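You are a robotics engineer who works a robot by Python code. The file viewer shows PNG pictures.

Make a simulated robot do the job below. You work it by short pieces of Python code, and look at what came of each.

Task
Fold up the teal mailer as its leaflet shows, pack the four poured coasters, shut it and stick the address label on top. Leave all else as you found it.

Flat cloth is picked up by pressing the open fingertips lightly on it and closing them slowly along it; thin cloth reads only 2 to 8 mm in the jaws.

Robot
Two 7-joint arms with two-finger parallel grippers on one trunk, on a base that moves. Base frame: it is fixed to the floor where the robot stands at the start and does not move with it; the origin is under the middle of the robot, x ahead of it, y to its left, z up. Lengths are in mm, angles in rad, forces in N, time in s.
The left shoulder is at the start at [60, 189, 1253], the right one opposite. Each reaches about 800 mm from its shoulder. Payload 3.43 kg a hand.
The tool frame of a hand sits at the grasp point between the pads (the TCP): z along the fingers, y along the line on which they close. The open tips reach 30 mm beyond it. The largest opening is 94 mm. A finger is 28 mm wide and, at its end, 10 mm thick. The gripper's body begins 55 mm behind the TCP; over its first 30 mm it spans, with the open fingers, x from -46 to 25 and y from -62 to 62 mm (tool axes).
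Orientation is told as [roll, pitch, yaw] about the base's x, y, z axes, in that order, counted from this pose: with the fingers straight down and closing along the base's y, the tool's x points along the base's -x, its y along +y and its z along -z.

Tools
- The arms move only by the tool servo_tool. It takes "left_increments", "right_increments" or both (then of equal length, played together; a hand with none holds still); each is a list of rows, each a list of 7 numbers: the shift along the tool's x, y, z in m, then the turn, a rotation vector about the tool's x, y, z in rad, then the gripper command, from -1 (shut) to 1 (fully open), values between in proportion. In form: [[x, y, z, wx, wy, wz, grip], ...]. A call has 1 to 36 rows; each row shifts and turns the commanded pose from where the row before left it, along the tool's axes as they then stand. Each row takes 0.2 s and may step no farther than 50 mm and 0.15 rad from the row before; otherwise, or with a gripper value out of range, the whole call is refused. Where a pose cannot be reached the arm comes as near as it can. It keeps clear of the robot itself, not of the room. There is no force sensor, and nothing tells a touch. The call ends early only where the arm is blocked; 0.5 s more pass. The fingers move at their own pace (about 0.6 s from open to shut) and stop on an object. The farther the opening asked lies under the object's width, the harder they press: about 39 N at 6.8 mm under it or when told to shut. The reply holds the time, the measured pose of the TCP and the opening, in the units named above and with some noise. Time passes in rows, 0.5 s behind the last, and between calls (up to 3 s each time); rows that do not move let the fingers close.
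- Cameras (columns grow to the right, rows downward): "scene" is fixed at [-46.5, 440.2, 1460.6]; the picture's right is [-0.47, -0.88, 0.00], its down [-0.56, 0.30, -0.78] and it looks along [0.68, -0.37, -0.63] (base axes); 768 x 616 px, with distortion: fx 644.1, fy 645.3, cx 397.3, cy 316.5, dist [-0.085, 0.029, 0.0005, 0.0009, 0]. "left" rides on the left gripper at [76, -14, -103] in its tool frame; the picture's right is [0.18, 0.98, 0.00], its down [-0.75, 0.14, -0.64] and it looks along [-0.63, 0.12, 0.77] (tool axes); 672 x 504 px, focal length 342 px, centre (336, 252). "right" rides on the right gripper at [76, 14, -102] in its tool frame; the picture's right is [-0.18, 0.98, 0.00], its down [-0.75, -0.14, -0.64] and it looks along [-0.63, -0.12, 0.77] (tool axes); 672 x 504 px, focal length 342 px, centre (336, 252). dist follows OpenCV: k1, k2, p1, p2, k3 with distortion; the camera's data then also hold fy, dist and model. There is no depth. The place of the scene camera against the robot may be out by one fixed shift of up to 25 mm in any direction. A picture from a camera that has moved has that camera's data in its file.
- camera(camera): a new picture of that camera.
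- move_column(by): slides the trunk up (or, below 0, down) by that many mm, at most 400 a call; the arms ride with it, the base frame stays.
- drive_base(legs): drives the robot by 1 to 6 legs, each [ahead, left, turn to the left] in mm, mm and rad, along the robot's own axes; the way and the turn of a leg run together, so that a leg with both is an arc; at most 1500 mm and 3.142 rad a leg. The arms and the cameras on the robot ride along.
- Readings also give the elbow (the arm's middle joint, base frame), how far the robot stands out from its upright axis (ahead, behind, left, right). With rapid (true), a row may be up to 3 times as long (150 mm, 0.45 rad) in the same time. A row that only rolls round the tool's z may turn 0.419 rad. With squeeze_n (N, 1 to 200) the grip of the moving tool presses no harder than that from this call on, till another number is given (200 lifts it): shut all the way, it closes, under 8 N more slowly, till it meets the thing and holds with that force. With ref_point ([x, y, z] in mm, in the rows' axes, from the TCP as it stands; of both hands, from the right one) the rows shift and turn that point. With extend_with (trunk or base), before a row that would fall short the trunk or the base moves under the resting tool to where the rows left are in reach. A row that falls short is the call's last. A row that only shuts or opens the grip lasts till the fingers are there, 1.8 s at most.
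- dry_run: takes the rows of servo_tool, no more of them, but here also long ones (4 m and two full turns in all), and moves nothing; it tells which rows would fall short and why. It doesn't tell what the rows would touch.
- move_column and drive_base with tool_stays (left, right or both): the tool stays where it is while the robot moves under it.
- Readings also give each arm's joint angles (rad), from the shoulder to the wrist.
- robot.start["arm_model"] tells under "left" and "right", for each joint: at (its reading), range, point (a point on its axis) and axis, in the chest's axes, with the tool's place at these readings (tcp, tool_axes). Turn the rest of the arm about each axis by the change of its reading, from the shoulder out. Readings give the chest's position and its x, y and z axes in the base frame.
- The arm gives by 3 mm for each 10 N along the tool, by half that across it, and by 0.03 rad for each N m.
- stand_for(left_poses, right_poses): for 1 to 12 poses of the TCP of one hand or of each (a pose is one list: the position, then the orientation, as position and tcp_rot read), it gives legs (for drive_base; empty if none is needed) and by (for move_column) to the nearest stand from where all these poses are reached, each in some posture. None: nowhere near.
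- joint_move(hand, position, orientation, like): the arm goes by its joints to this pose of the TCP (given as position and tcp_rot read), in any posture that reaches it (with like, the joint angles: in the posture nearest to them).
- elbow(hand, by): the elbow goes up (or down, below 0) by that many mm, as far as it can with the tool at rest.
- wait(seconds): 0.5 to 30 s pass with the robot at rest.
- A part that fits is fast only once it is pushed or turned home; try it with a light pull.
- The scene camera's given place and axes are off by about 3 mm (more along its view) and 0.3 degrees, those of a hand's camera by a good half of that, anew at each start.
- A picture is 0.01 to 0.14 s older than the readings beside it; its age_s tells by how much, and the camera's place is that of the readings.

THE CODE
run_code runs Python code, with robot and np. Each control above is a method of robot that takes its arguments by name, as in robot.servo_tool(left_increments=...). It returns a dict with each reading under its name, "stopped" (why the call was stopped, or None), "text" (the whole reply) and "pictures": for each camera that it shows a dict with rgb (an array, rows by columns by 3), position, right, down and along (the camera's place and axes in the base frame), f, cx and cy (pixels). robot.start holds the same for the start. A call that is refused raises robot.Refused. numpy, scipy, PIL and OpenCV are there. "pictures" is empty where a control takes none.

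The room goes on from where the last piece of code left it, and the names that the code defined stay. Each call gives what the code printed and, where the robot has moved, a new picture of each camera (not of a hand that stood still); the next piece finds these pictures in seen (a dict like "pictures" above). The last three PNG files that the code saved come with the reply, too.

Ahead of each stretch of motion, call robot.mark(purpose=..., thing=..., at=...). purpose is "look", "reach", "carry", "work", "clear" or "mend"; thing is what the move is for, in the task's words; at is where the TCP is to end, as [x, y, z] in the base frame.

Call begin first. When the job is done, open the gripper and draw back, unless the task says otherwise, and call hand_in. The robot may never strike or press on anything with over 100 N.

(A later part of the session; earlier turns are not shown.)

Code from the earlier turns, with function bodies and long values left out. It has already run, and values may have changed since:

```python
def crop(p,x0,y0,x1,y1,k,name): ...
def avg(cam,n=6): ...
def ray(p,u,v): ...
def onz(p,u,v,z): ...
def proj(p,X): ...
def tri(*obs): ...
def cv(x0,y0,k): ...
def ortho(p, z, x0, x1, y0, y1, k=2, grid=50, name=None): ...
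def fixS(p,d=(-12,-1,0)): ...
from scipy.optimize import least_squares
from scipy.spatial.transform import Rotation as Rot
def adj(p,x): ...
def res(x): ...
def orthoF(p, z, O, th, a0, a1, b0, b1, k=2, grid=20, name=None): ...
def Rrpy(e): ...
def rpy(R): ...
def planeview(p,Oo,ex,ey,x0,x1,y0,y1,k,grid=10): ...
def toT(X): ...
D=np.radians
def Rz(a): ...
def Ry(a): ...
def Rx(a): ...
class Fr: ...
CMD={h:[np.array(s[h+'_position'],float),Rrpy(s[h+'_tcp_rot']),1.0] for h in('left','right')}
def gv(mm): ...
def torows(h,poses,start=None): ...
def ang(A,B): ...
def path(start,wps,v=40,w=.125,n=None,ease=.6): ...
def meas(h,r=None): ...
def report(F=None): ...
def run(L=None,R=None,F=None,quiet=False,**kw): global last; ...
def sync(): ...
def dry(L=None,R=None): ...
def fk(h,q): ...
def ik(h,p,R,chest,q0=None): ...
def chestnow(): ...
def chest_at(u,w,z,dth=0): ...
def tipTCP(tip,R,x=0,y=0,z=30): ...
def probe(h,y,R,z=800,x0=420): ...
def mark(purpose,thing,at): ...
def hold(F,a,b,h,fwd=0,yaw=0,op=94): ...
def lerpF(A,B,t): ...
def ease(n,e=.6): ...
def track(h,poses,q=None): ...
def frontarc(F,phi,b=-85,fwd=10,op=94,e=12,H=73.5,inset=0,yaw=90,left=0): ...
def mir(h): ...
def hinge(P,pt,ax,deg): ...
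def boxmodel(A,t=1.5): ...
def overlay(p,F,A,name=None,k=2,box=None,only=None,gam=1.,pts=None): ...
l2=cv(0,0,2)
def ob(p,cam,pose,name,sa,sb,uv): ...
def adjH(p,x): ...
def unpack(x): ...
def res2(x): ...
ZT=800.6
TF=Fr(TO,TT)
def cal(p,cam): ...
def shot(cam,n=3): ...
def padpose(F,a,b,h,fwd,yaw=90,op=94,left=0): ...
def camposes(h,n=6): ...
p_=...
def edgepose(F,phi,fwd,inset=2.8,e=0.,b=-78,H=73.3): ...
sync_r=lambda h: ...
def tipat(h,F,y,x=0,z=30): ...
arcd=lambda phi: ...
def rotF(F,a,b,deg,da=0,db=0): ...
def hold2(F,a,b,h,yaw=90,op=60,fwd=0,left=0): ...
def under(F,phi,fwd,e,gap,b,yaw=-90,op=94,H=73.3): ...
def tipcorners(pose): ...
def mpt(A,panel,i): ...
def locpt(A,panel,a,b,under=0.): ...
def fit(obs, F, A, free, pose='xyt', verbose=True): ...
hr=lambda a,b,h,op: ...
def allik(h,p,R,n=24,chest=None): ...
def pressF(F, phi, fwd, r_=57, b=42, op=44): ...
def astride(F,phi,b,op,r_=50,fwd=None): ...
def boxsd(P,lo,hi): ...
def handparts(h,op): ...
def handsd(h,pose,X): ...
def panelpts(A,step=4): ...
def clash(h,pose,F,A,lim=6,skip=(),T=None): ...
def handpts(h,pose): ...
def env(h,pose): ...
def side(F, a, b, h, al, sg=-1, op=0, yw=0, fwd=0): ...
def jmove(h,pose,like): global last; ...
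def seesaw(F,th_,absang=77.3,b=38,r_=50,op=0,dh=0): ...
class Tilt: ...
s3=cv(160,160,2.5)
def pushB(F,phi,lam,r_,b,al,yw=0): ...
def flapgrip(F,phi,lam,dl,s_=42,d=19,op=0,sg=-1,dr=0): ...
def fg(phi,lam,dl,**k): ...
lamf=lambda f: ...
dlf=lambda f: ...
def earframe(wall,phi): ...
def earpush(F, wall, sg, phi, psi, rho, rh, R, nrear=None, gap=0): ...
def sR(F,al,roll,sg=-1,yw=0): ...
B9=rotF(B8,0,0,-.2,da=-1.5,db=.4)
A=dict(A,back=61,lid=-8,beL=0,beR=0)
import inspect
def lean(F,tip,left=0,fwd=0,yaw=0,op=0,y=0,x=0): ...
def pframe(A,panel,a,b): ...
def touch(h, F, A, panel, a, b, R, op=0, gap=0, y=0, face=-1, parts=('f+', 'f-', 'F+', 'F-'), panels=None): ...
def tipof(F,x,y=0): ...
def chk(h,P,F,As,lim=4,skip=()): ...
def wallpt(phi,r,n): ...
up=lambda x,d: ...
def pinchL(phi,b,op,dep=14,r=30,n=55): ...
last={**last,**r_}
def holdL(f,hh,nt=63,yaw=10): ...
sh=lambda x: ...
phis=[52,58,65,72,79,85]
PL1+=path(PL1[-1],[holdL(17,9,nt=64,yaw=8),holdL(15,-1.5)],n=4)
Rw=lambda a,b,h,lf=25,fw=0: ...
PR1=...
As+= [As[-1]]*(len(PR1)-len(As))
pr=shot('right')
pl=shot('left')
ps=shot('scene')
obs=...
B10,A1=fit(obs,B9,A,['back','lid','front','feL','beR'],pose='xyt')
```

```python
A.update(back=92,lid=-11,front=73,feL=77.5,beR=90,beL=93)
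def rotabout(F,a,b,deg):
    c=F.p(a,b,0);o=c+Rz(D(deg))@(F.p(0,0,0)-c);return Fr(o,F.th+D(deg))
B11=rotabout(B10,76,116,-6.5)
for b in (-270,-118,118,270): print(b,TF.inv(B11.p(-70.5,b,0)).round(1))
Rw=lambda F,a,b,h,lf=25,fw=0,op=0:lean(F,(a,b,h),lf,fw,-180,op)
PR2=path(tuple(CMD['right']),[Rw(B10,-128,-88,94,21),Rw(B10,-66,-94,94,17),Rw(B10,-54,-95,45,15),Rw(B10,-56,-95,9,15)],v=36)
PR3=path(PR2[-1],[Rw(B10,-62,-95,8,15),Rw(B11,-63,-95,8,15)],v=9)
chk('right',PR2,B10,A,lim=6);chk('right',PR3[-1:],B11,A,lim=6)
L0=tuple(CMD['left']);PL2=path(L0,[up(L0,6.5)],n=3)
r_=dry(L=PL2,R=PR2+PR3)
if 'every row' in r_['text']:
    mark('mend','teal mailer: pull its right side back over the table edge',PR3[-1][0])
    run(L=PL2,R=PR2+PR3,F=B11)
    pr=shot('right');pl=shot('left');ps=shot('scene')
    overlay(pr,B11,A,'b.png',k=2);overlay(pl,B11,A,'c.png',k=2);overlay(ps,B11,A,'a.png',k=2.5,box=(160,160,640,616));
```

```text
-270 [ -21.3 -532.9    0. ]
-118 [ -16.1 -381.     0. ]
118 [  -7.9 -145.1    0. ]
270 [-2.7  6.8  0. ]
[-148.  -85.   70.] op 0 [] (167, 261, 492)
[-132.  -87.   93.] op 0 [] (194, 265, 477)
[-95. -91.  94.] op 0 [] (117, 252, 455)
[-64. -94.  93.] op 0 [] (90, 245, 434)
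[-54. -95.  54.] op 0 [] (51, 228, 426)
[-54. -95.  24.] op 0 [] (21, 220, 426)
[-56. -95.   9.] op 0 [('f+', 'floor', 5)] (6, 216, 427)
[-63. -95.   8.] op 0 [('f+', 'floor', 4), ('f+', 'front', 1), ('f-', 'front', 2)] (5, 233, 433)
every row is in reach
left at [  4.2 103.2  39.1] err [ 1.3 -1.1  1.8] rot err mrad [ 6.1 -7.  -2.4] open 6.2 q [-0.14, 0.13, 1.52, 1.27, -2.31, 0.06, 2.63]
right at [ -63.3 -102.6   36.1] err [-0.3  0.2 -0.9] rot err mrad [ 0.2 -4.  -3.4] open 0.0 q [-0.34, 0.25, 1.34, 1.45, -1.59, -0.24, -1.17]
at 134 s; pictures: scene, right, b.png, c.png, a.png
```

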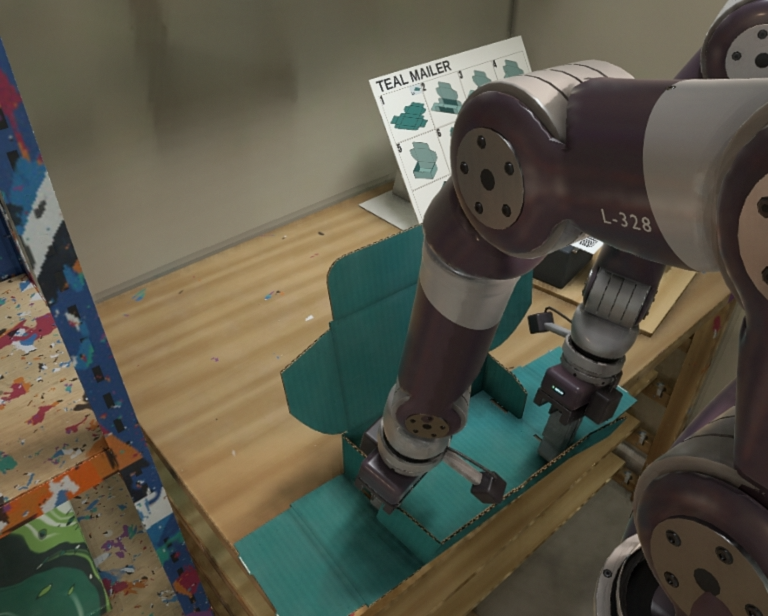

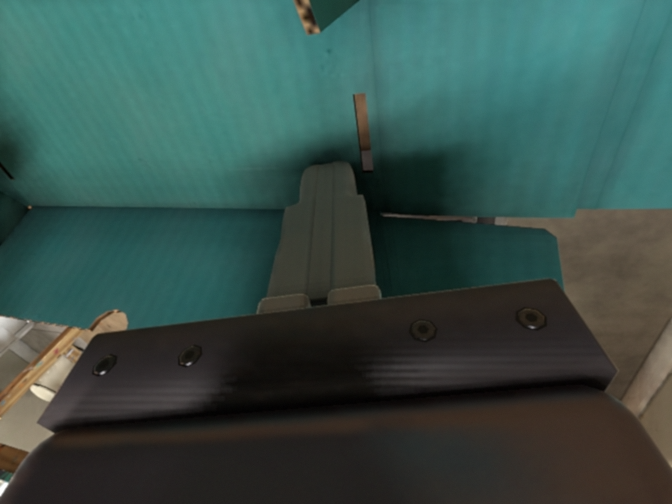

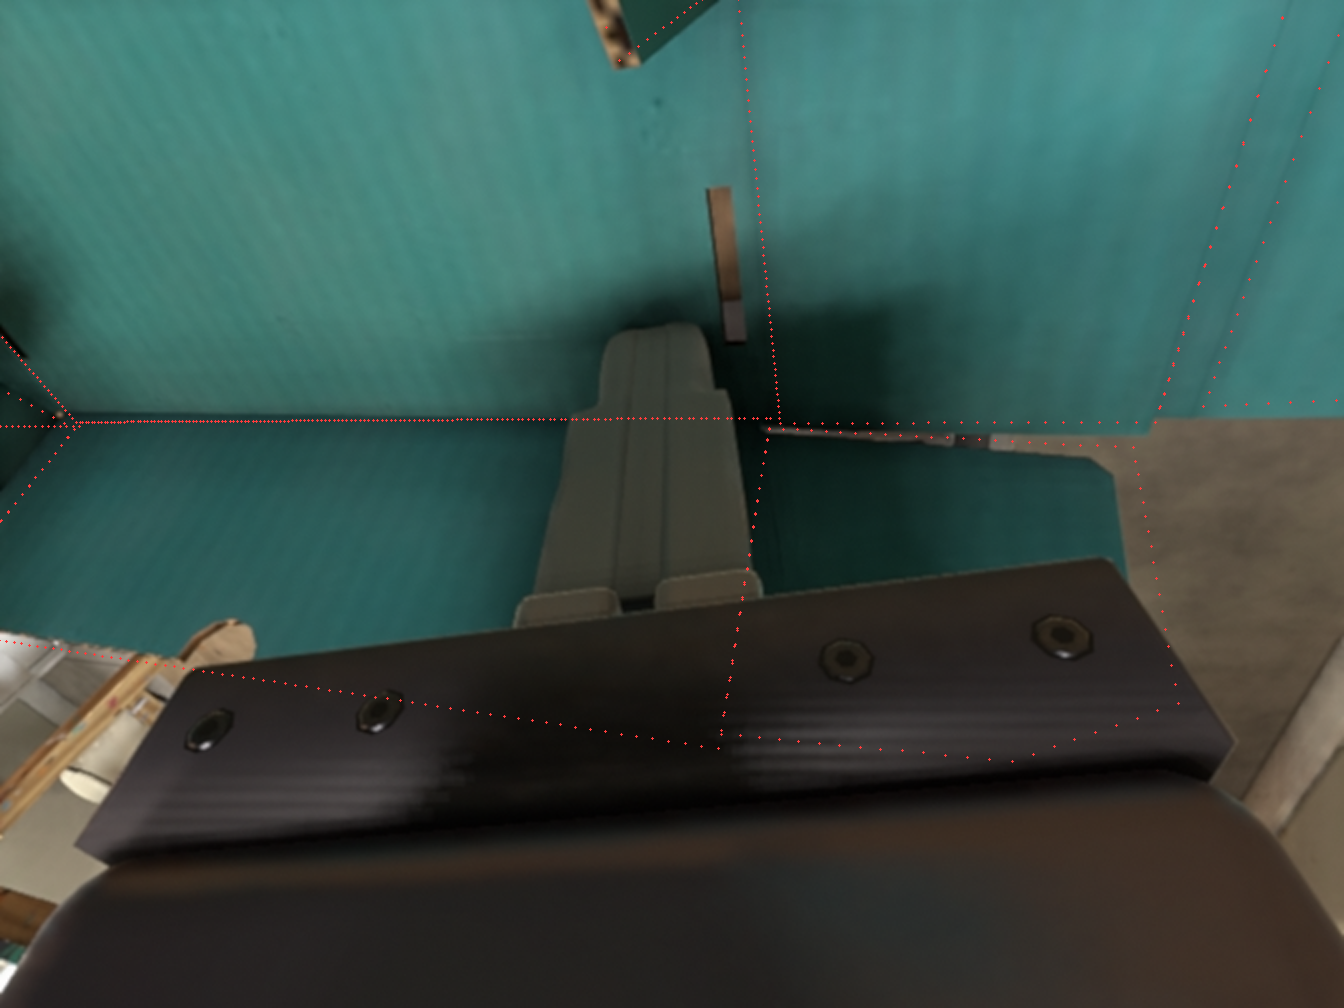

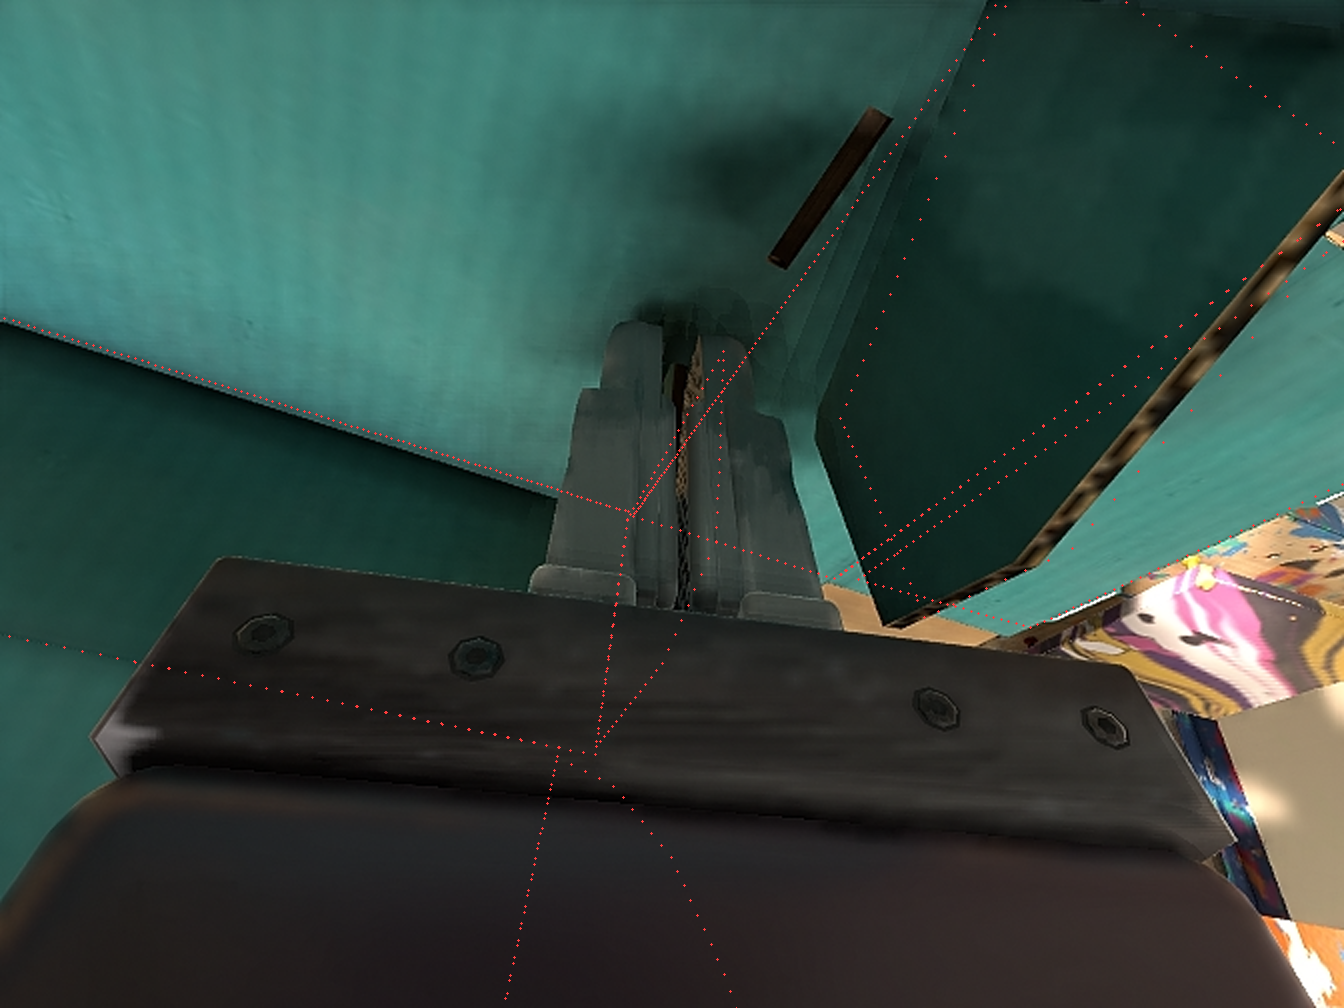

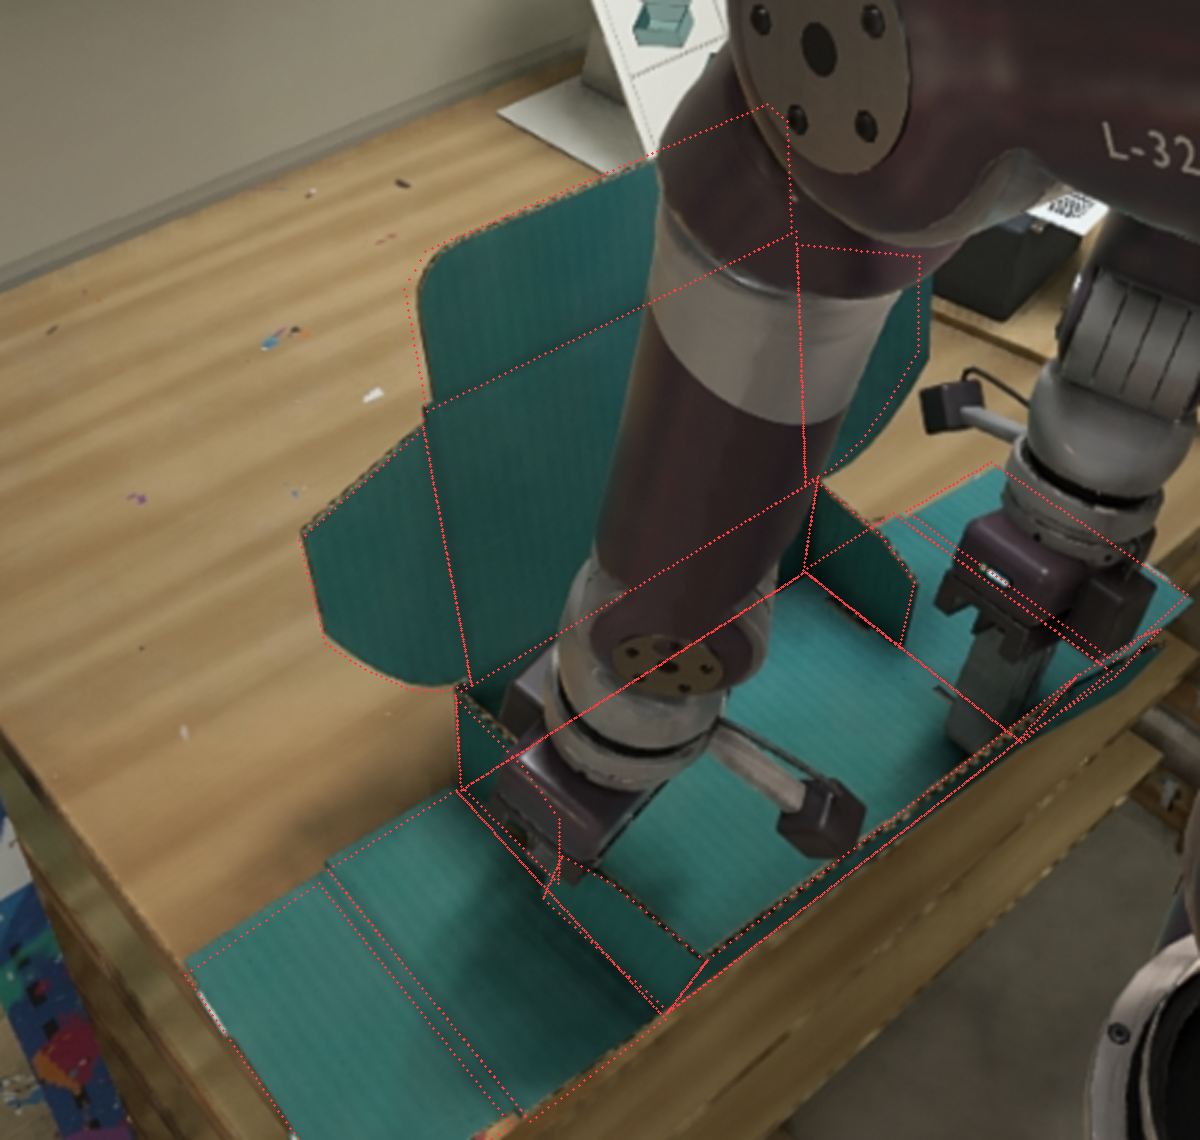

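```python
obs=[(ps,'inL',70.5,269.5,s3(187,961)),(ps,'outL',77.5,191,s3(326,864)),(ps,'inR',70.5,-269.5,s3(998,465)),(ps,'floor',76,118,s3(461,793)),
(ps,'back',149,116,s3(456,688)),(ps,'dustL',268,171,s3(303,531)),(ps,'dustL',214,171,s3(323,633)),(ps,'beR',131,-188,s3(918,586)),(ps,'beR',80,-188,s3(905,648)),
(ps,'front',-149.5,116,s3(708,962)),(ps,'inR',-70.5,-269.5,s3(1194,604)),(ps,'floor',76,-118,s3(806,572)),(ps,'feR',-131,-188,s3(1166,644)),
(pl,'floor',-53,111.5,l2(882,113)),(pl,'floor',-27,111.5,l2(777,265)),(pl,'inL',70.5,269.5,l2(1035,627)),(pl,'feL',-144,163,l2(1032,566)),(pl,'feL',-131,188,l2(887,626)),
(pr,'floor',-53,-111.5,l2(735,343)),(pr,'floor',-27,-111.5,l2(718,188)),(pr,'outR',-77.5,-191,l2(1150,434)),(pr,'floor',-76,116,l2(60,413)),(pr,'beR',131,-188,l2(627,67))]
B12,A1=fit(obs,B11,A,['back','lid','front','feL','beR','feR'],pose='xyt')
print(TF.inv(B12.p(0,0,0)),np.degrees(B12.th-TF.th))
print('table edge through slot',TF.inv(onz(pr,l2(731,299),ZT)),B12.inv(onz(pr,l2(731,299),ZT)))
for b in (-270,-118,118,270): print(b,TF.inv(B12.p(-70.5,b,0)).round(1))
p_,R_=meas('left');print('L tip',tipat('left',B12,0,13),'palm edge',B12.inv(p_+R_@[25,0,-55]),B12.inv(p_+R_@[25,25,-55]),(B12.R.T@R_).round(2))
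```

```text
shift [ 1.1 -0.1  0. ] rot [ 0.   0.  -1.1] {'back': np.float64(91.6), 'lid': np.float64(-10.0), 'front': np.float64(72.8), 'feL': np.float64(80.3), 'beR': np.float64(89.4), 'feR': np.float64(-8.4)} res [ -2.2   0.9  -0.3  -0.9  -0.3  -0.2  -1.9  -2.8  -1.1   0.   -1.7   0.8
   0.1   0.9  -0.8  -2.   -1.3  -0.4  -3.6  -2.1  -0.8  -2.    0.9  -0.1
   1.1  -0.8  -3.8   2.9   5.4  -9.7 -10.3   2.6   0.3  -2.    0.   -0.9
   0.3  -6.7   1.5   6.4  -3.   -1.    5.1   0.4   0.1   0.4]
[  59.5 -265.7    0. ] -3.023708887744251
Traceback (most recent call last):
  File "code94", line 8, in <module>
    print('table edge through slot',TF.inv(onz(pr,l2(731,299),ZT)),B12.inv(onz(pr,l2(731,299),ZT)))
                                           ~~~^^^^^^^^^^^^^^^^^^^
TypeError: onz() missing 1 required positional argument: 'z'
at 134 s; pictures: none, as the robot has not moved
```

```python
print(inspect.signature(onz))
e=onz(pr,*l2(731,299),ZT);print('table edge through slot',TF.inv(e),B12.inv(e))
for b in (-270,-118,118,270): print(b,TF.inv(B12.p(-70.5,b,0)).round(1))
p_,R_=meas('left');print('L tip',tipat('left',B12,0,13),'palm edge',B12.inv(p_+R_@[25,0,-55]),B12.inv(p_+R_@[25,25,-55]),(B12.R.T@R_).round(2))
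A.update(A1)
overlay(pl,B12,A,'c.png',k=2,gam=.6);overlay(ps,B12,None,'a.png',k=8,box=(340,430,480,570),gam=.6);
```

```text
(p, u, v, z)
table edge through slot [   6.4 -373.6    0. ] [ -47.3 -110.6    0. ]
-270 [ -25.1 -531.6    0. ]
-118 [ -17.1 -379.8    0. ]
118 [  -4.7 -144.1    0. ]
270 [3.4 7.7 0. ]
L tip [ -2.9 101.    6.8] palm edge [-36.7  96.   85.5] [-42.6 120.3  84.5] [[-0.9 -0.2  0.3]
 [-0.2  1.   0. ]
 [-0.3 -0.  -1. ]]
at 134 s; pictures: c.png, a.png
```

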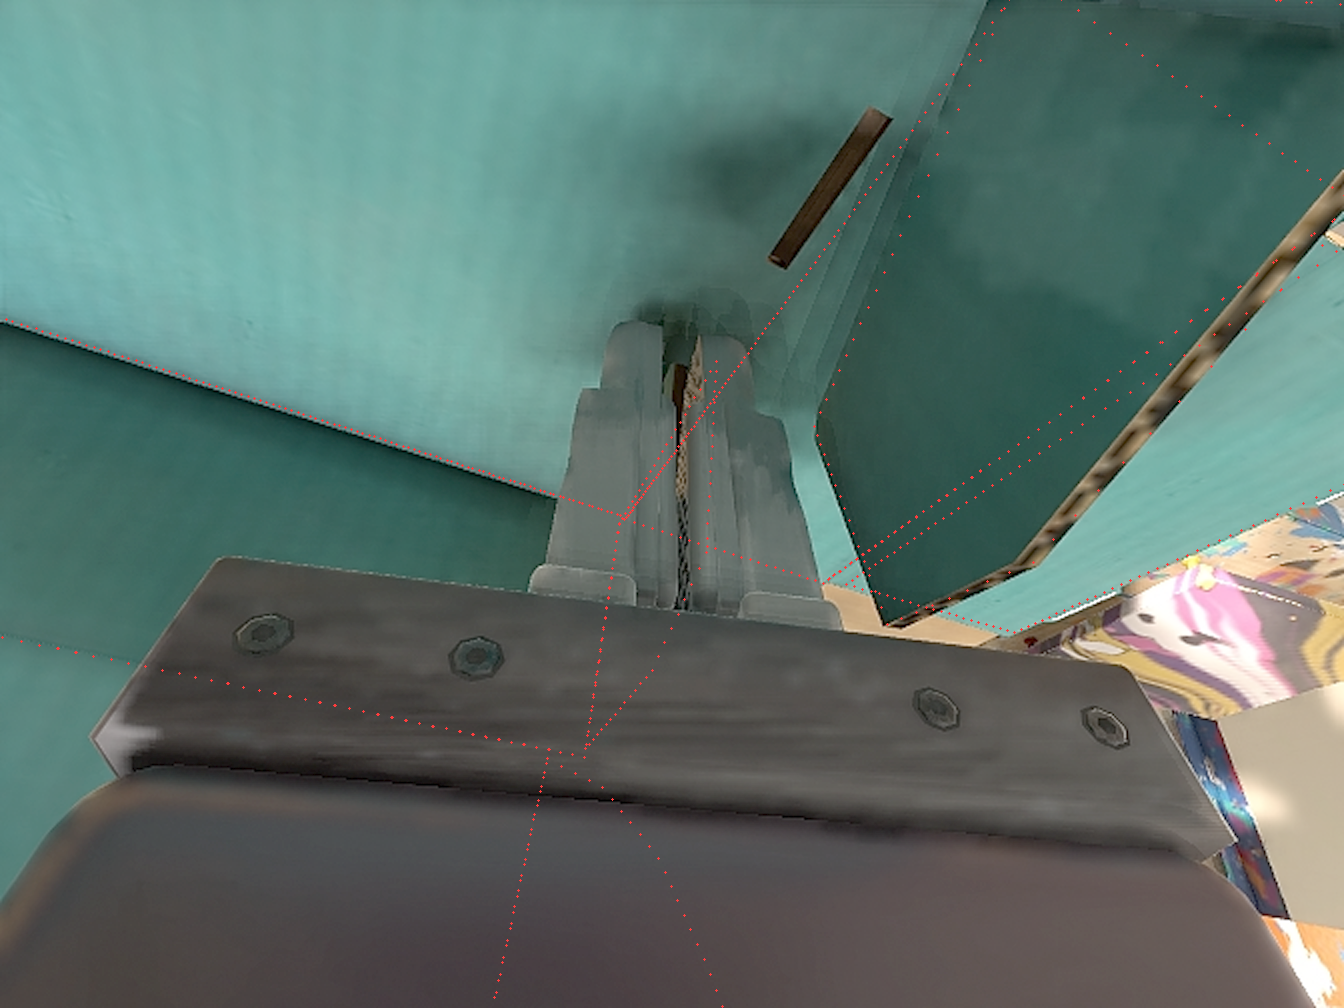

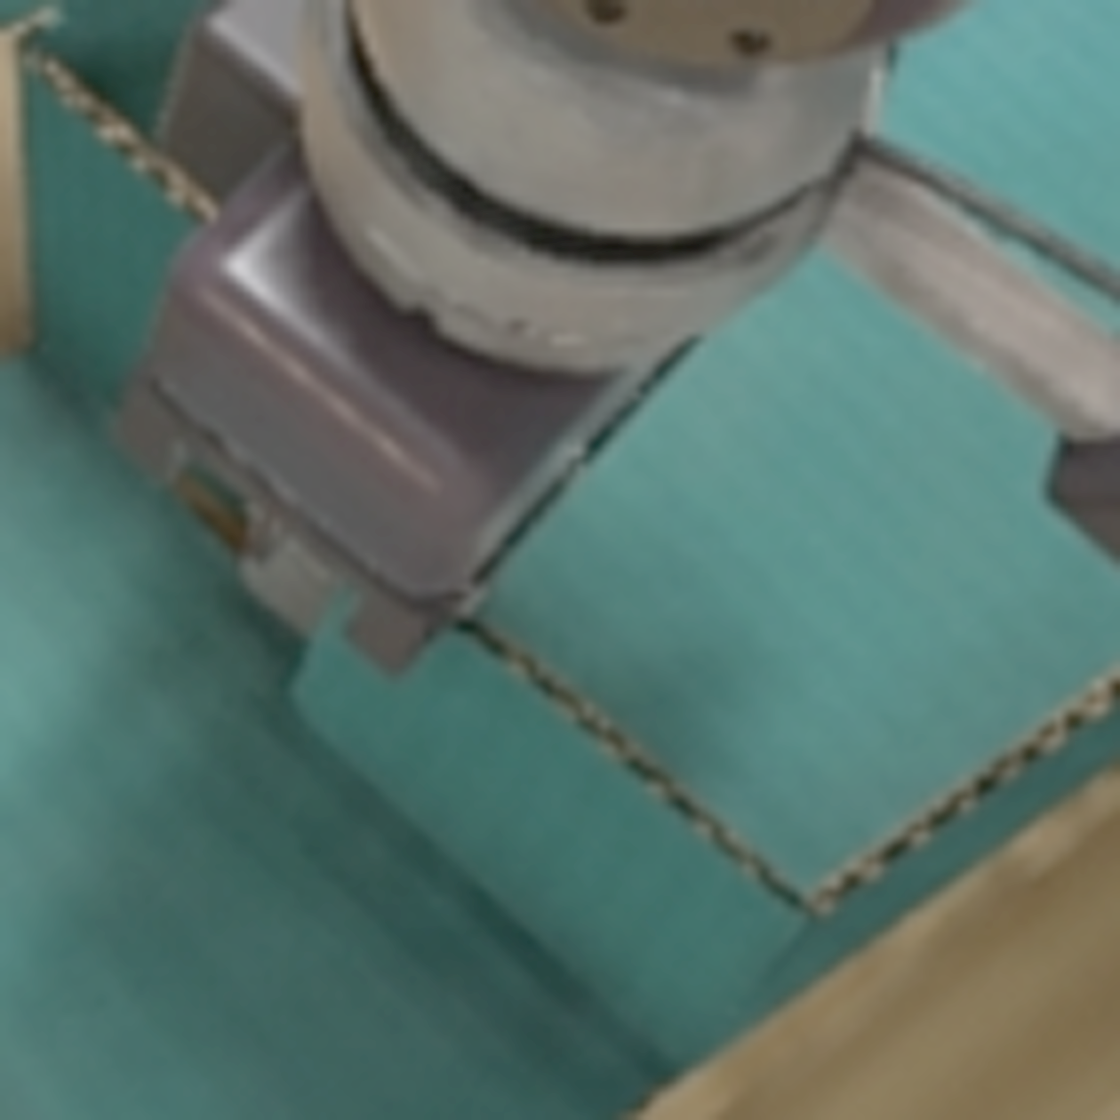

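```python
A.update(beL=101)
def turn(x,piv,deg,axis=(0,1,0),shift=(0,0,0)):
    p,R,g=x;c=p+R@piv;R2=R@Rot.from_rotvec(D(deg)*np.array(axis,float)).as_matrix();return (c-R2@piv+np.array(shift,float),R2,g)
L0=tuple(CMD['left']);piv=np.array([-13,0,-3.])
t1=turn(L0,piv,10);sgn=1 if (B12.R.T@t1[1])[0,2]>(B12.R.T@L0[1])[0,2] else -1
Ls=[turn(L0,piv,sgn*d,shift=(0,0,-z)) for d,z in ((3,0),(8,0.5),(13,1.5),(16.5,3),(18,4))]
for x in Ls: print('palm',B12.inv(x[0]+x[1]@[25,27,-55]).round(1),'tip',B12.inv(x[0]+x[1]@[13,0,30]).round(1),clash('left',x,B12,{**A,'front':90},lim=5,skip=('beL',)))
PR4=path(tuple(CMD['right']),[Rw(B12,-56,-95,30,15),Rw(B12,-62,-96,92,18),Rw(B12,-122,-99,92,23),Rw(B12,-128,-100,56,25)],v=38)
PR5=path(PR4[-1],[Rw(B12,-92.5,-101,52,25)],n=4)
chk('right',PR4,B12,A,lim=6);chk('right',PR5[-1:],B12,{**A,'front':90},lim=6)
PLl=[L0]*(len(PR4)+len(PR5))+Ls
print(track('left',Ls).round(2))
r_=dry(L=PLl,R=PR4+PR5)
```

```text
palm [-46.1 122.9  80.2] tip [ -2.5 102.3   4.2] [('f+', 'floor', 3), ('f-', 'floor', 3)]
palm [-49.  121.9  75. ] tip [  0.9 103.1   2.6] [('f+', 'floor', 2), ('f-', 'floor', 2), ('palm', 'feL', 5), ('f+', 'outL', 5)]
palm [-51.6 121.1  69.1] tip [  4.4 103.9   0.7] [('f+', 'floor', 0), ('f-', 'floor', 0), ('palm', 'feL', 0), ('f+', 'outL', 3)]
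palm [-53.1 120.5  64. ] tip [  6.9 104.5  -1.2] [('f+', 'floor', 0), ('f-', 'floor', 0), ('palm', 'feL', -4), ('f+', 'outL', 2)]
palm [-53.7 120.3  61.4] tip [  7.9 104.8  -2.3] [('f+', 'floor', 0), ('f-', 'floor', 0), ('palm', 'feL', -6), ('f+', 'outL', 2)]
[-57. -95.  23.] op 0 [] (19, 234, 429)
[-58. -95.  68.] op 0 [] (64, 245, 432)
[-65. -96.  92.] op 0 [] (88, 253, 439)
[-110.  -98.   92.] op 0 [] (193, 271, 472)
[-127. -100.   76.] op 0 [] (173, 270, 487)
[-128. -100.   56.] op 0 [] (152, 263, 489)
[ -93. -101.   52.] op 0 [('f+', 'front', 3), ('f-', 'front', 3), ('F+', 'front', 3), ('F-', 'front', 5), ('f+', 'feR', 2), ('f-', 'feR', 6), ('F+', 'feR', 2)] (148, 238, 468)
[[-0.2  0.1  1.6  1.2 -2.3  0.1  2.7  0. ]
 [-0.2  0.1  1.6  1.2 -2.6  0.2  3.   1. ]
 [-0.2  0.1  1.6  1.2 -2.6  0.3  3.  10. ]
 [-0.3  0.1  1.6  1.2 -2.5  0.4  3.  16.7]
 [-0.3  0.1  1.6  1.2 -2.5  0.4  3.  19.7]]
every row is in reach
at 134 s; pictures: scene
```

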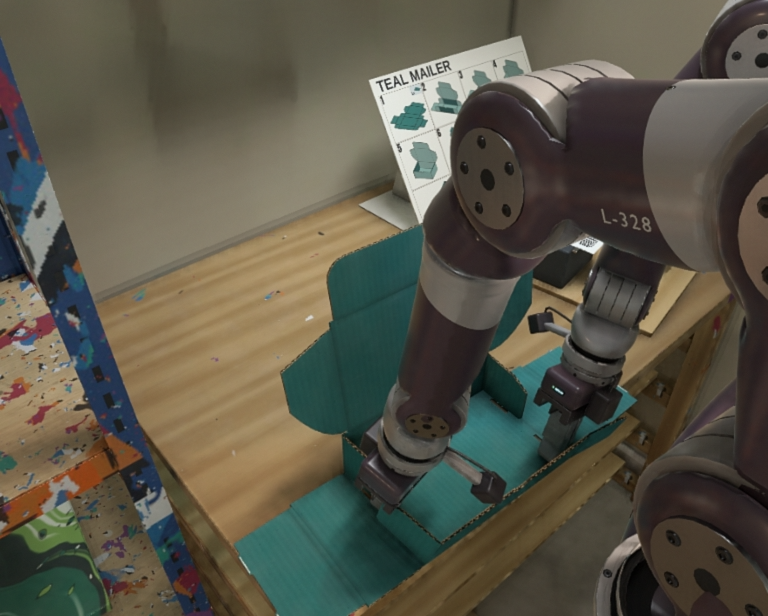

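```python
Ls=[turn(L0,piv,sgn*d,shift=(0,0,-z)) for d,z in ((2.5,0),(7,0.5),(11.5,1.3),(14.5,2.2),(16,3))]
PLl=[L0]*(len(PR4)+len(PR5))+Ls
r_=dry(L=PLl,R=PR4+PR5)
if 'every row' in r_['text']:
    mark('work','teal mailer: stand front wall upright and hold it by its ear',PR5[-1][0])
    run(L=PLl,R=PR4+PR5,F=B12)
    A.update(front=90)
    pr=shot('right');pl=shot('left');ps=shot('scene')
    overlay(pr,B12,A,'b.png',k=2);overlay(pl,B12,A,'c.png',k=2,gam=.7);overlay(ps,B12,A,'a.png',k=2.5,box=(160,160,640,616));
    p_,R_=meas('left');print('L tip',tipat('left',B12,0,13),'palm edge',B12.inv(p_+R_@[25,27,-55]))
```

```text
left hand would fall short: row 15 (row 15: joint 3, 7 at its end (1 is at the shoulder); short by 3.0 mm and 0.035 rad; another posture of the arm reaches the last pose; with extend_with the robot looks for a place from which the rows are in reach)
at 134 s; pictures: scene
```

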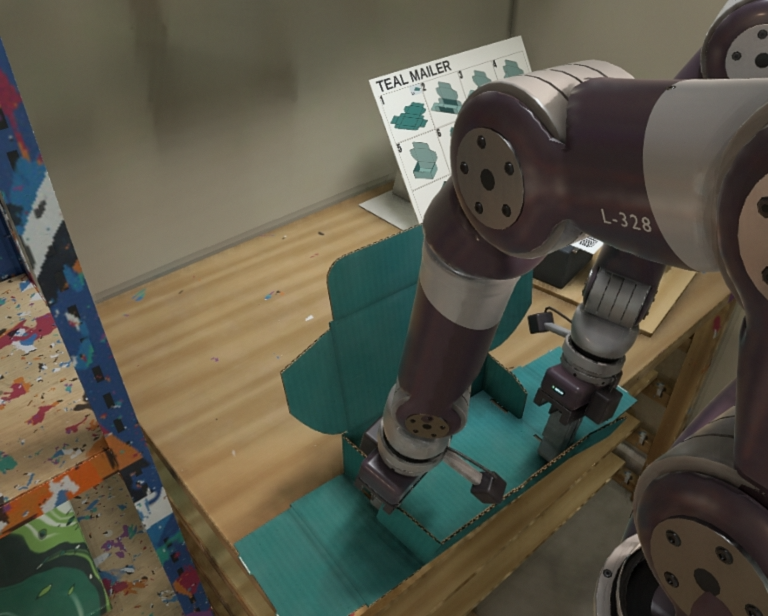

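```python
q0=np.array(last['left_joint angles']);cp,cR=chestnow()
def elb(h,q): return cp+cR@fk(h,q)[2]
def ikj3(h,x,j3,q0):
    pl_=cR.T@(x[0]-cp);Rl=cR.T@x[1]
    def f(q):
        a,b,_=fk(h,q);return np.r_[a-pl_,300*Rot.from_matrix(b@Rl.T).as_rotvec(),300*(q[2]-j3),.2*(q-q0)]
    return least_squares(f,q0).x
q=q0.copy();qq=q0.copy()
for j3 in np.arange(1.5,0.3,-.15):
    q=ikj3('left',L0,j3,q);qq=q.copy()
    for x in Ls: qq=ikj3('left',x,j3,qq)
    print(round(j3,2),q.round(2).tolist(),qq.round(2).tolist(),np.round(np.array(fk('left',q)[2]).reshape(-1)[-12:],0).tolist())
print(last['left_elbow'])
```

```text
1.5 [-0.14, 0.17, 1.5, 1.24, -1.94, 0.05, 2.28] [-0.22, 0.24, 1.5, 1.37, -2.78, 0.51, 3.2] [232.0, 169.0, 106.0, 285.0, 161.0, 30.0, 329.0, 154.0, -149.0, 347.0, 154.0, -216.0]
1.35 [-0.14, 0.26, 1.35, 1.36, -2.63, 0.1, 2.97] [-0.22, 0.34, 1.35, 1.49, -2.82, 0.57, 3.24] [248.0, 167.0, 112.0, 297.0, 159.0, 32.0, 329.0, 154.0, -149.0, 347.0, 154.0, -216.0]
1.2 [-0.14, 0.35, 1.2, 1.48, -2.83, 0.15, 3.17] [-0.22, 0.45, 1.2, 1.6, -2.85, 0.63, 3.28] [264.0, 164.0, 116.0, 308.0, 158.0, 34.0, 329.0, 154.0, -149.0, 347.0, 154.0, -216.0]
1.05 [-0.14, 0.45, 1.05, 1.6, -2.91, 0.21, 3.25] [-0.22, 0.55, 1.05, 1.71, -2.87, 0.69, 3.31] [280.0, 162.0, 119.0, 319.0, 156.0, 35.0, 329.0, 154.0, -149.0, 347.0, 154.0, -216.0]
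0.9 [-0.14, 0.54, 0.9, 1.7, -2.96, 0.26, 3.3] [-0.22, 0.65, 0.9, 1.81, -2.88, 0.74, 3.33] [293.0, 160.0, 122.0, 328.0, 155.0, 35.0, 329.0, 154.0, -149.0, 347.0, 154.0, -216.0]
0.75 [-0.14, 0.63, 0.75, 1.81, -2.99, 0.31, 3.33] [-0.22, 0.74, 0.75, 1.91, -2.9, 0.79, 3.34] [306.0, 158.0, 123.0, 337.0, 153.0, 35.0, 329.0, 154.0, -149.0, 347.0, 154.0, -216.0]
0.6 [-0.14, 0.72, 0.6, 1.91, -3.0, 0.35, 3.35] [-0.22, 0.84, 0.6, 2.01, -2.91, 0.83, 3.36] [317.0, 157.0, 124.0, 344.0, 152.0, 34.0, 329.0, 154.0, -149.0, 347.0, 154.0, -216.0]
0.45 [-0.14, 0.81, 0.45, 2.01, -3.02, 0.38, 3.36] [-0.22, 0.93, 0.45, 2.11, -2.91, 0.87, 3.37] [326.0, 155.0, 124.0, 350.0, 151.0, 34.0, 329.0, 154.0, -149.0, 347.0, 154.0, -216.0]
[190.0, 214.3, 1295.2]
at 134 s; pictures: none, as the robot has not moved
```

```python
Ls=[turn(L0,piv,sgn*d,shift=(0,0,-z)) for d,z in ((2.5,0),(6.5,0.7),(10,1.6),(12.5,2.6),(13.5,3.3))]
x=Ls[-1];print('palm',B12.inv(x[0]+x[1]@[25,27,-55]).round(1),'tip',B12.inv(x[0]+x[1]@[13,0,30]).round(1))
PLl=[L0]*(len(PR4)+len(PR5))+Ls
r_=dry(L=PLl,R=PR4+PR5)
if 'every row' in r_['text']:
    mark('work','teal mailer: stand front wall upright and hold it by its ear',PR5[-1][0])
    run(L=PLl,R=PR4+PR5,F=B12)
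    A.update(front=90)
    pr=shot('right');pl=shot('left');ps=shot('scene')
    overlay(pr,B12,A,'b.png',k=2);overlay(pl,B12,A,'c.png',k=2,gam=.7);overlay(ps,B12,A,'a.png',k=2.5,box=(160,160,640,616));
    p_,R_=meas('left');print('L tip',tipat('left',B12,0,13),'palm edge',B12.inv(p_+R_@[25,27,-55]))
```

```text
palm [-51.8 121.   66.7] tip [  4.8 104.   -1.1]
every row is in reach
left at [  2.1 101.9  36.6] err [ 0.4 -2.9  5.2] rot err mrad [-1.8 51.4 -3. ] open 6.2 q [-0.2, 0.05, 1.67, 1.24, -2.63, 0.28, 3.02]
right at [ -91.4 -114.4   76.4] err [ 1.1 -0.7 -2.8] rot err mrad [ 0.7 -2.  -6. ] open 0.0 q [-0.2, 0.07, 1.34, 1.69, -1.4, -0.43, -1.48]
L tip [  3.5 101.1   3.9] palm edge [-49.5 118.3  74.6]
at 138 s; pictures: scene, right, left, b.png, c.png, a.png
```

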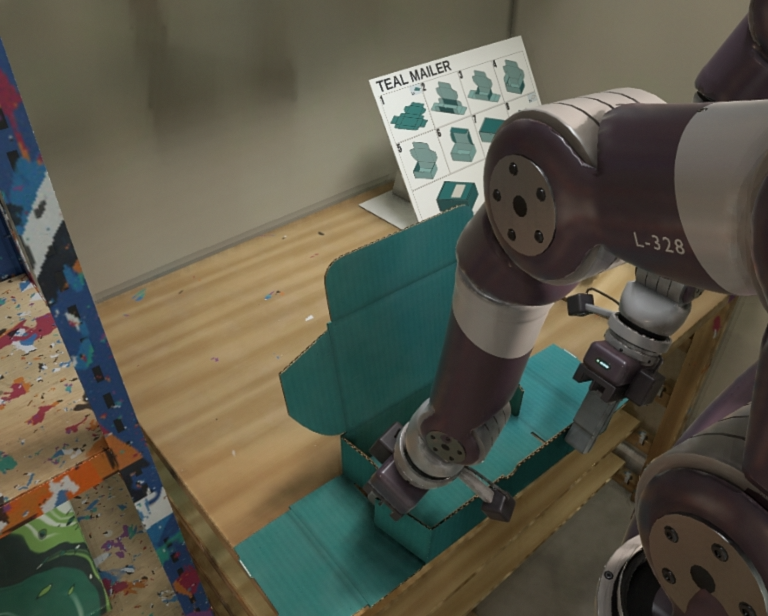

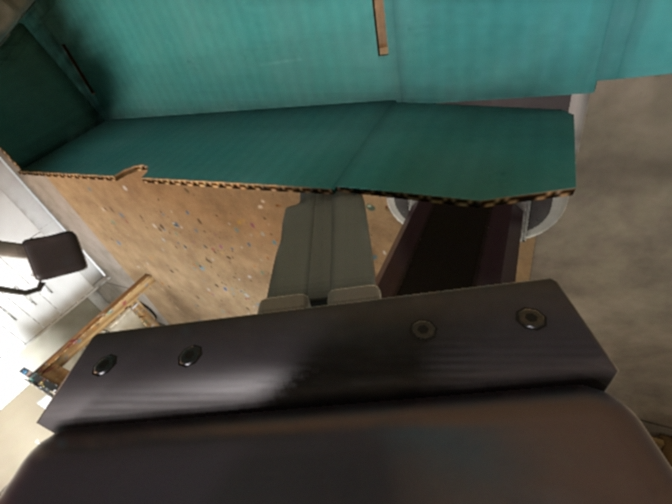

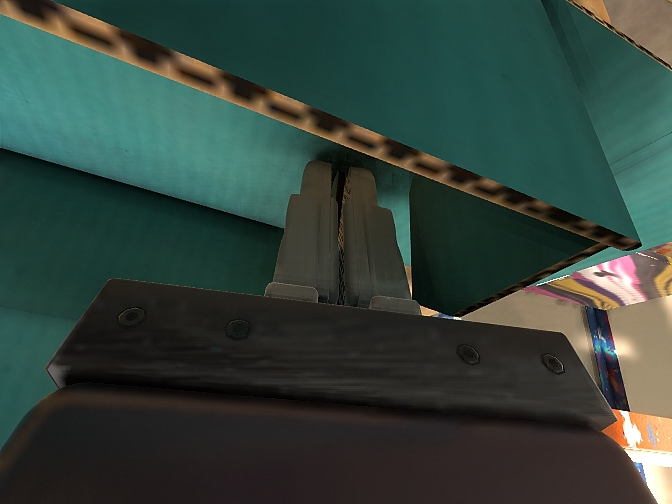

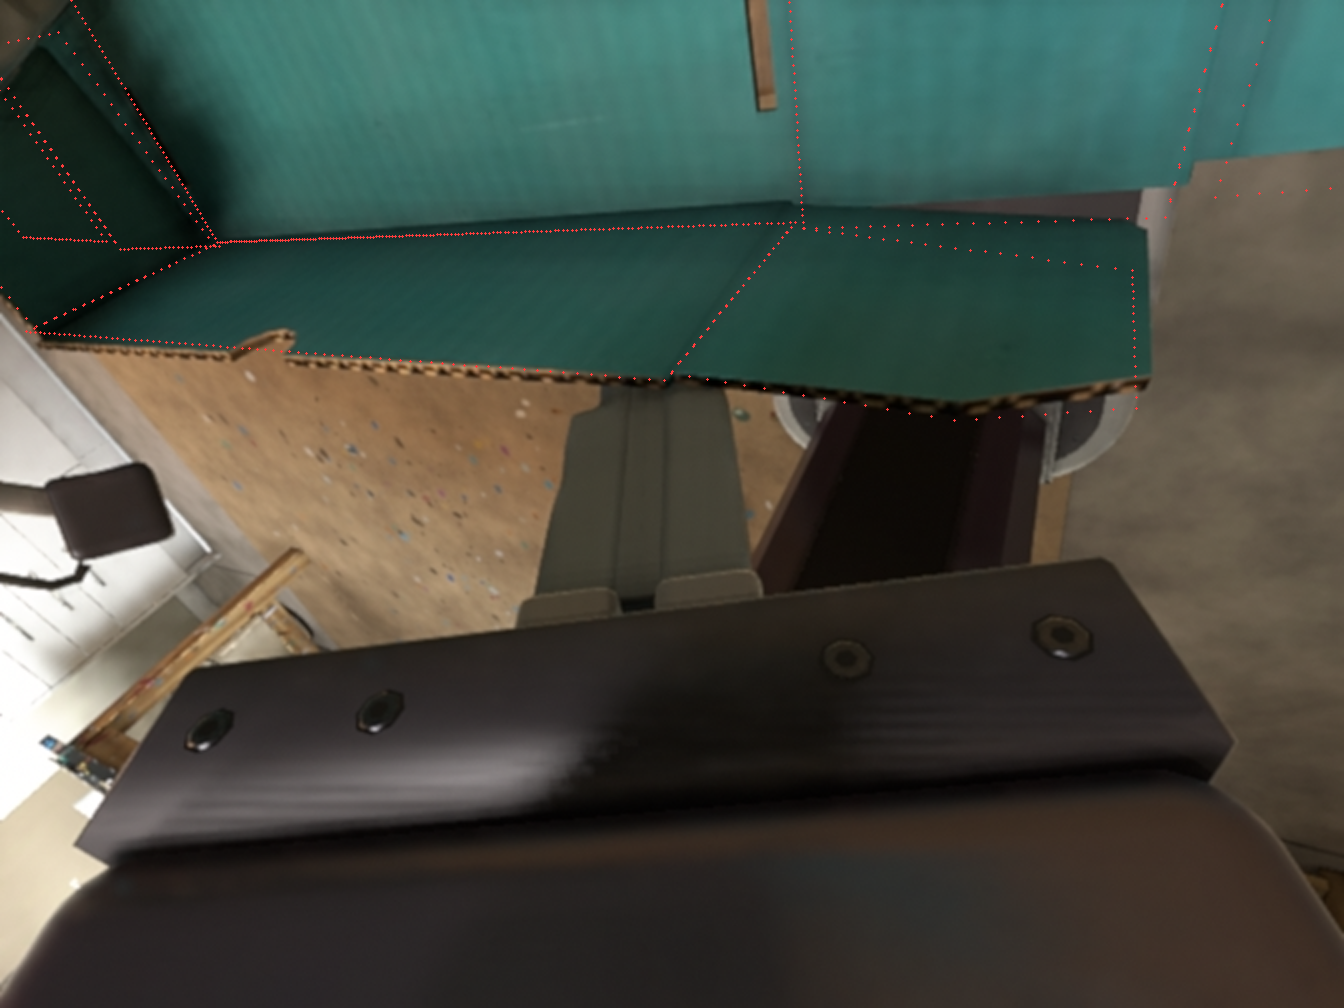

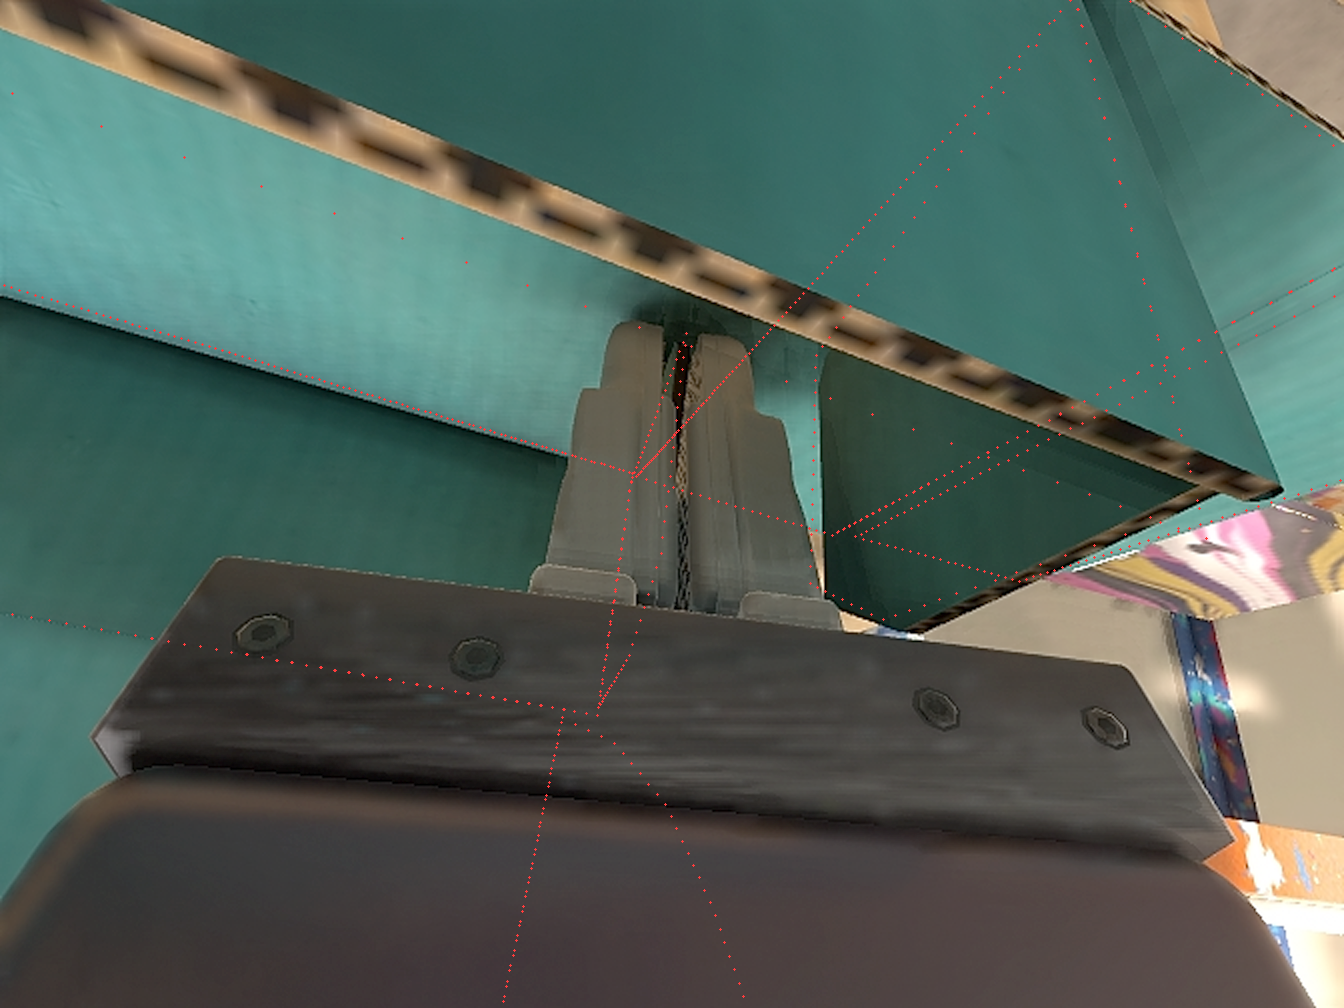

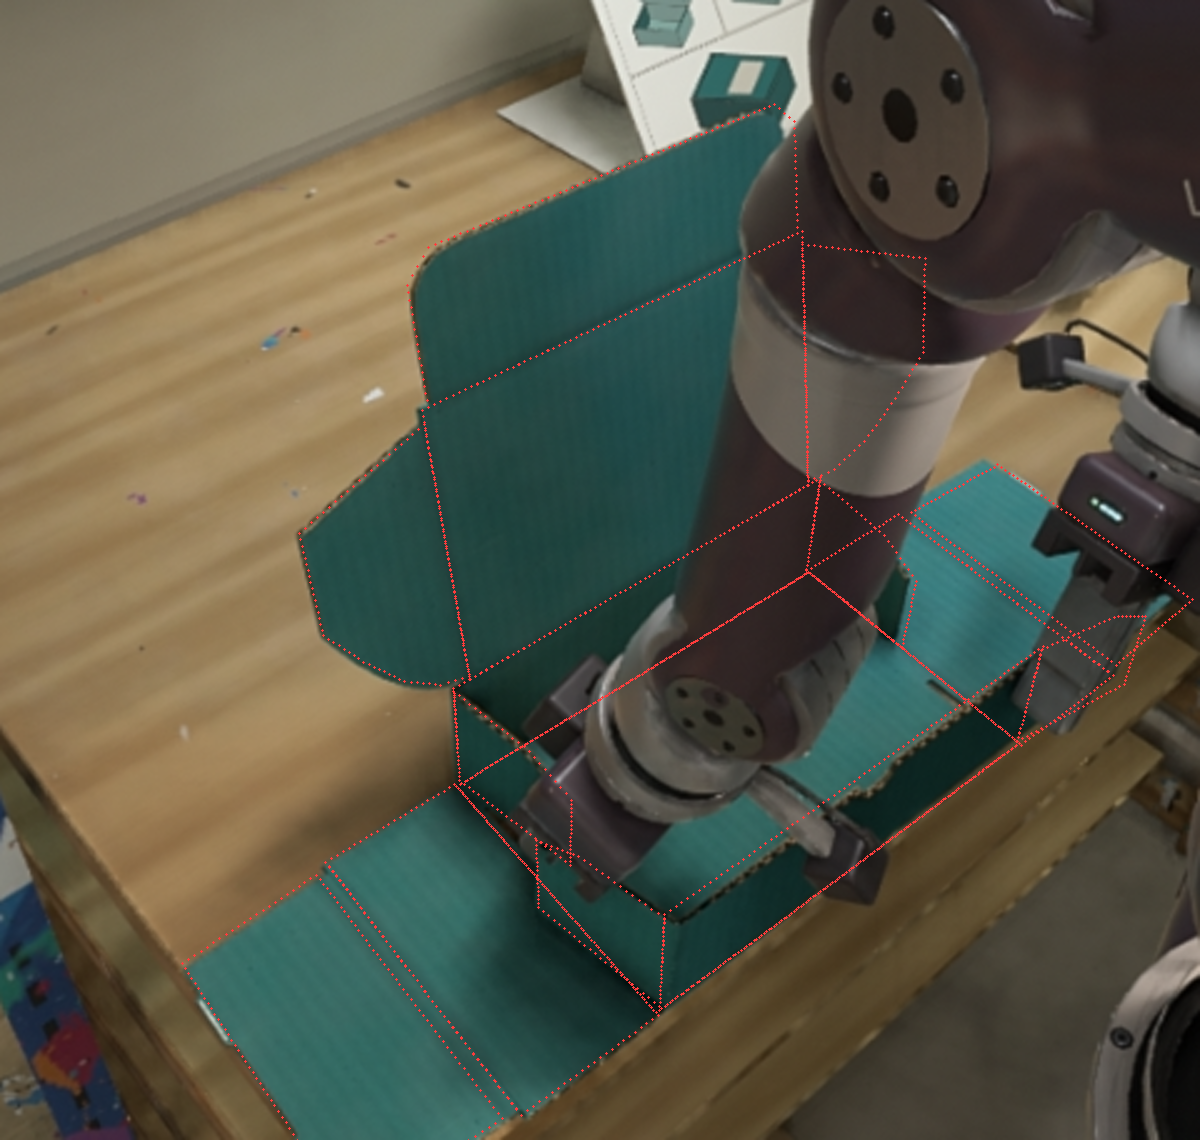

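```python
obs=[(ps,'inL',70.5,269.5,s3(187,966)),(ps,'outL',77.5,191,s3(324,866)),(ps,'inR',70.5,-269.5,s3(988,459)),(ps,'floor',76,118,s3(458,788)),
(ps,'back',149,116,s3(452,689)),(ps,'dustL',268,171,s3(298,536)),(ps,'dustL',214,171,s3(322,638)),(ps,'beR',80,-188,s3(898,640)),
(ps,'front',-149.5,116,s3(675,922)),(ps,'floor',-27,-111.5,s3(929,684)),(ps,'floor',-76,116,s3(664,1012)),
(pl,'front',-149.5,116,l2(1275,490)),(pl,'feL',-144,163,l2(925,627)),(pl,'feL',-131,188,l2(824,595)),
(pr,'floor',-53,-111.5,l2(766,108)),(pr,'outR',-77.5,-191,l2(1188,183)),(pr,'floor',-76,116,l2(212,240)),(pr,'floor',-76,-116,l2(792,203)),(pr,'front',-149.5,-116,l2(668,384)),(pr,'front',-149.5,116,l2(42,343)),(pr,'feR',-131,-188,l2(1148,383))]
B13,A1=fit(obs,B12,A,['back','lid','front','feL','feR'],pose='xyt')
A.update(A1)
print(TF.inv(B13.p(0,0,0)),np.degrees(B13.th-TF.th))
for b in (-270,-118,118,270): print(b,TF.inv(B13.p(-70.5,b,0)).round(1))
p_,R_=meas('left');print('L tip',tipat('left',B13,0,13),'palm edge',B13.inv(p_+R_@[25,27,-55]),locpt(A,'feL',-144,163),locpt(A,'feL',-147,116))
overlay(pl,B13,A,'c.png',k=2,gam=.7);overlay(pr,B13,A,'b.png',k=2);
```

```text
shift [ 1.6  0.5 -0. ] rot [-0.  -0.   1.2] {'back': np.float64(90.5), 'lid': np.float64(-8.1), 'front': np.float64(86.5), 'feL': np.float64(80.2), 'feR': np.float64(-6.9)} res [-2.   2.4  0.1  0.5 -0.8  0.2 -1.7  0.5 -1.2  0.2 -0.7  0.9 -0.6  0.6
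 -1.   0.5 -0.1  0.   1.3  0.5 -0.7 -1.   0.4  8.7 -8.5  1.8  1.   2.5
  1.5 -4.9 -3.8  2.   5.6  1.9  3.   0.9  1.6 -0.8 -0.7  1.5  3.2  0.7]
[  61.2 -265.3    0. ] -1.8363297530520657
-270 [ -18.  -532.9    0. ]
-118 [ -13.1 -381.     0. ]
118 [  -5.5 -145.1    0. ]
270 [-0.6  6.8  0. ]
L tip [  4.  100.5   3.9] palm edge [-48.6 118.9  74.6] [-33.9 124.   73.1] [-80.3 116.   73.3]
at 138 s; pictures: c.png, b.png
```

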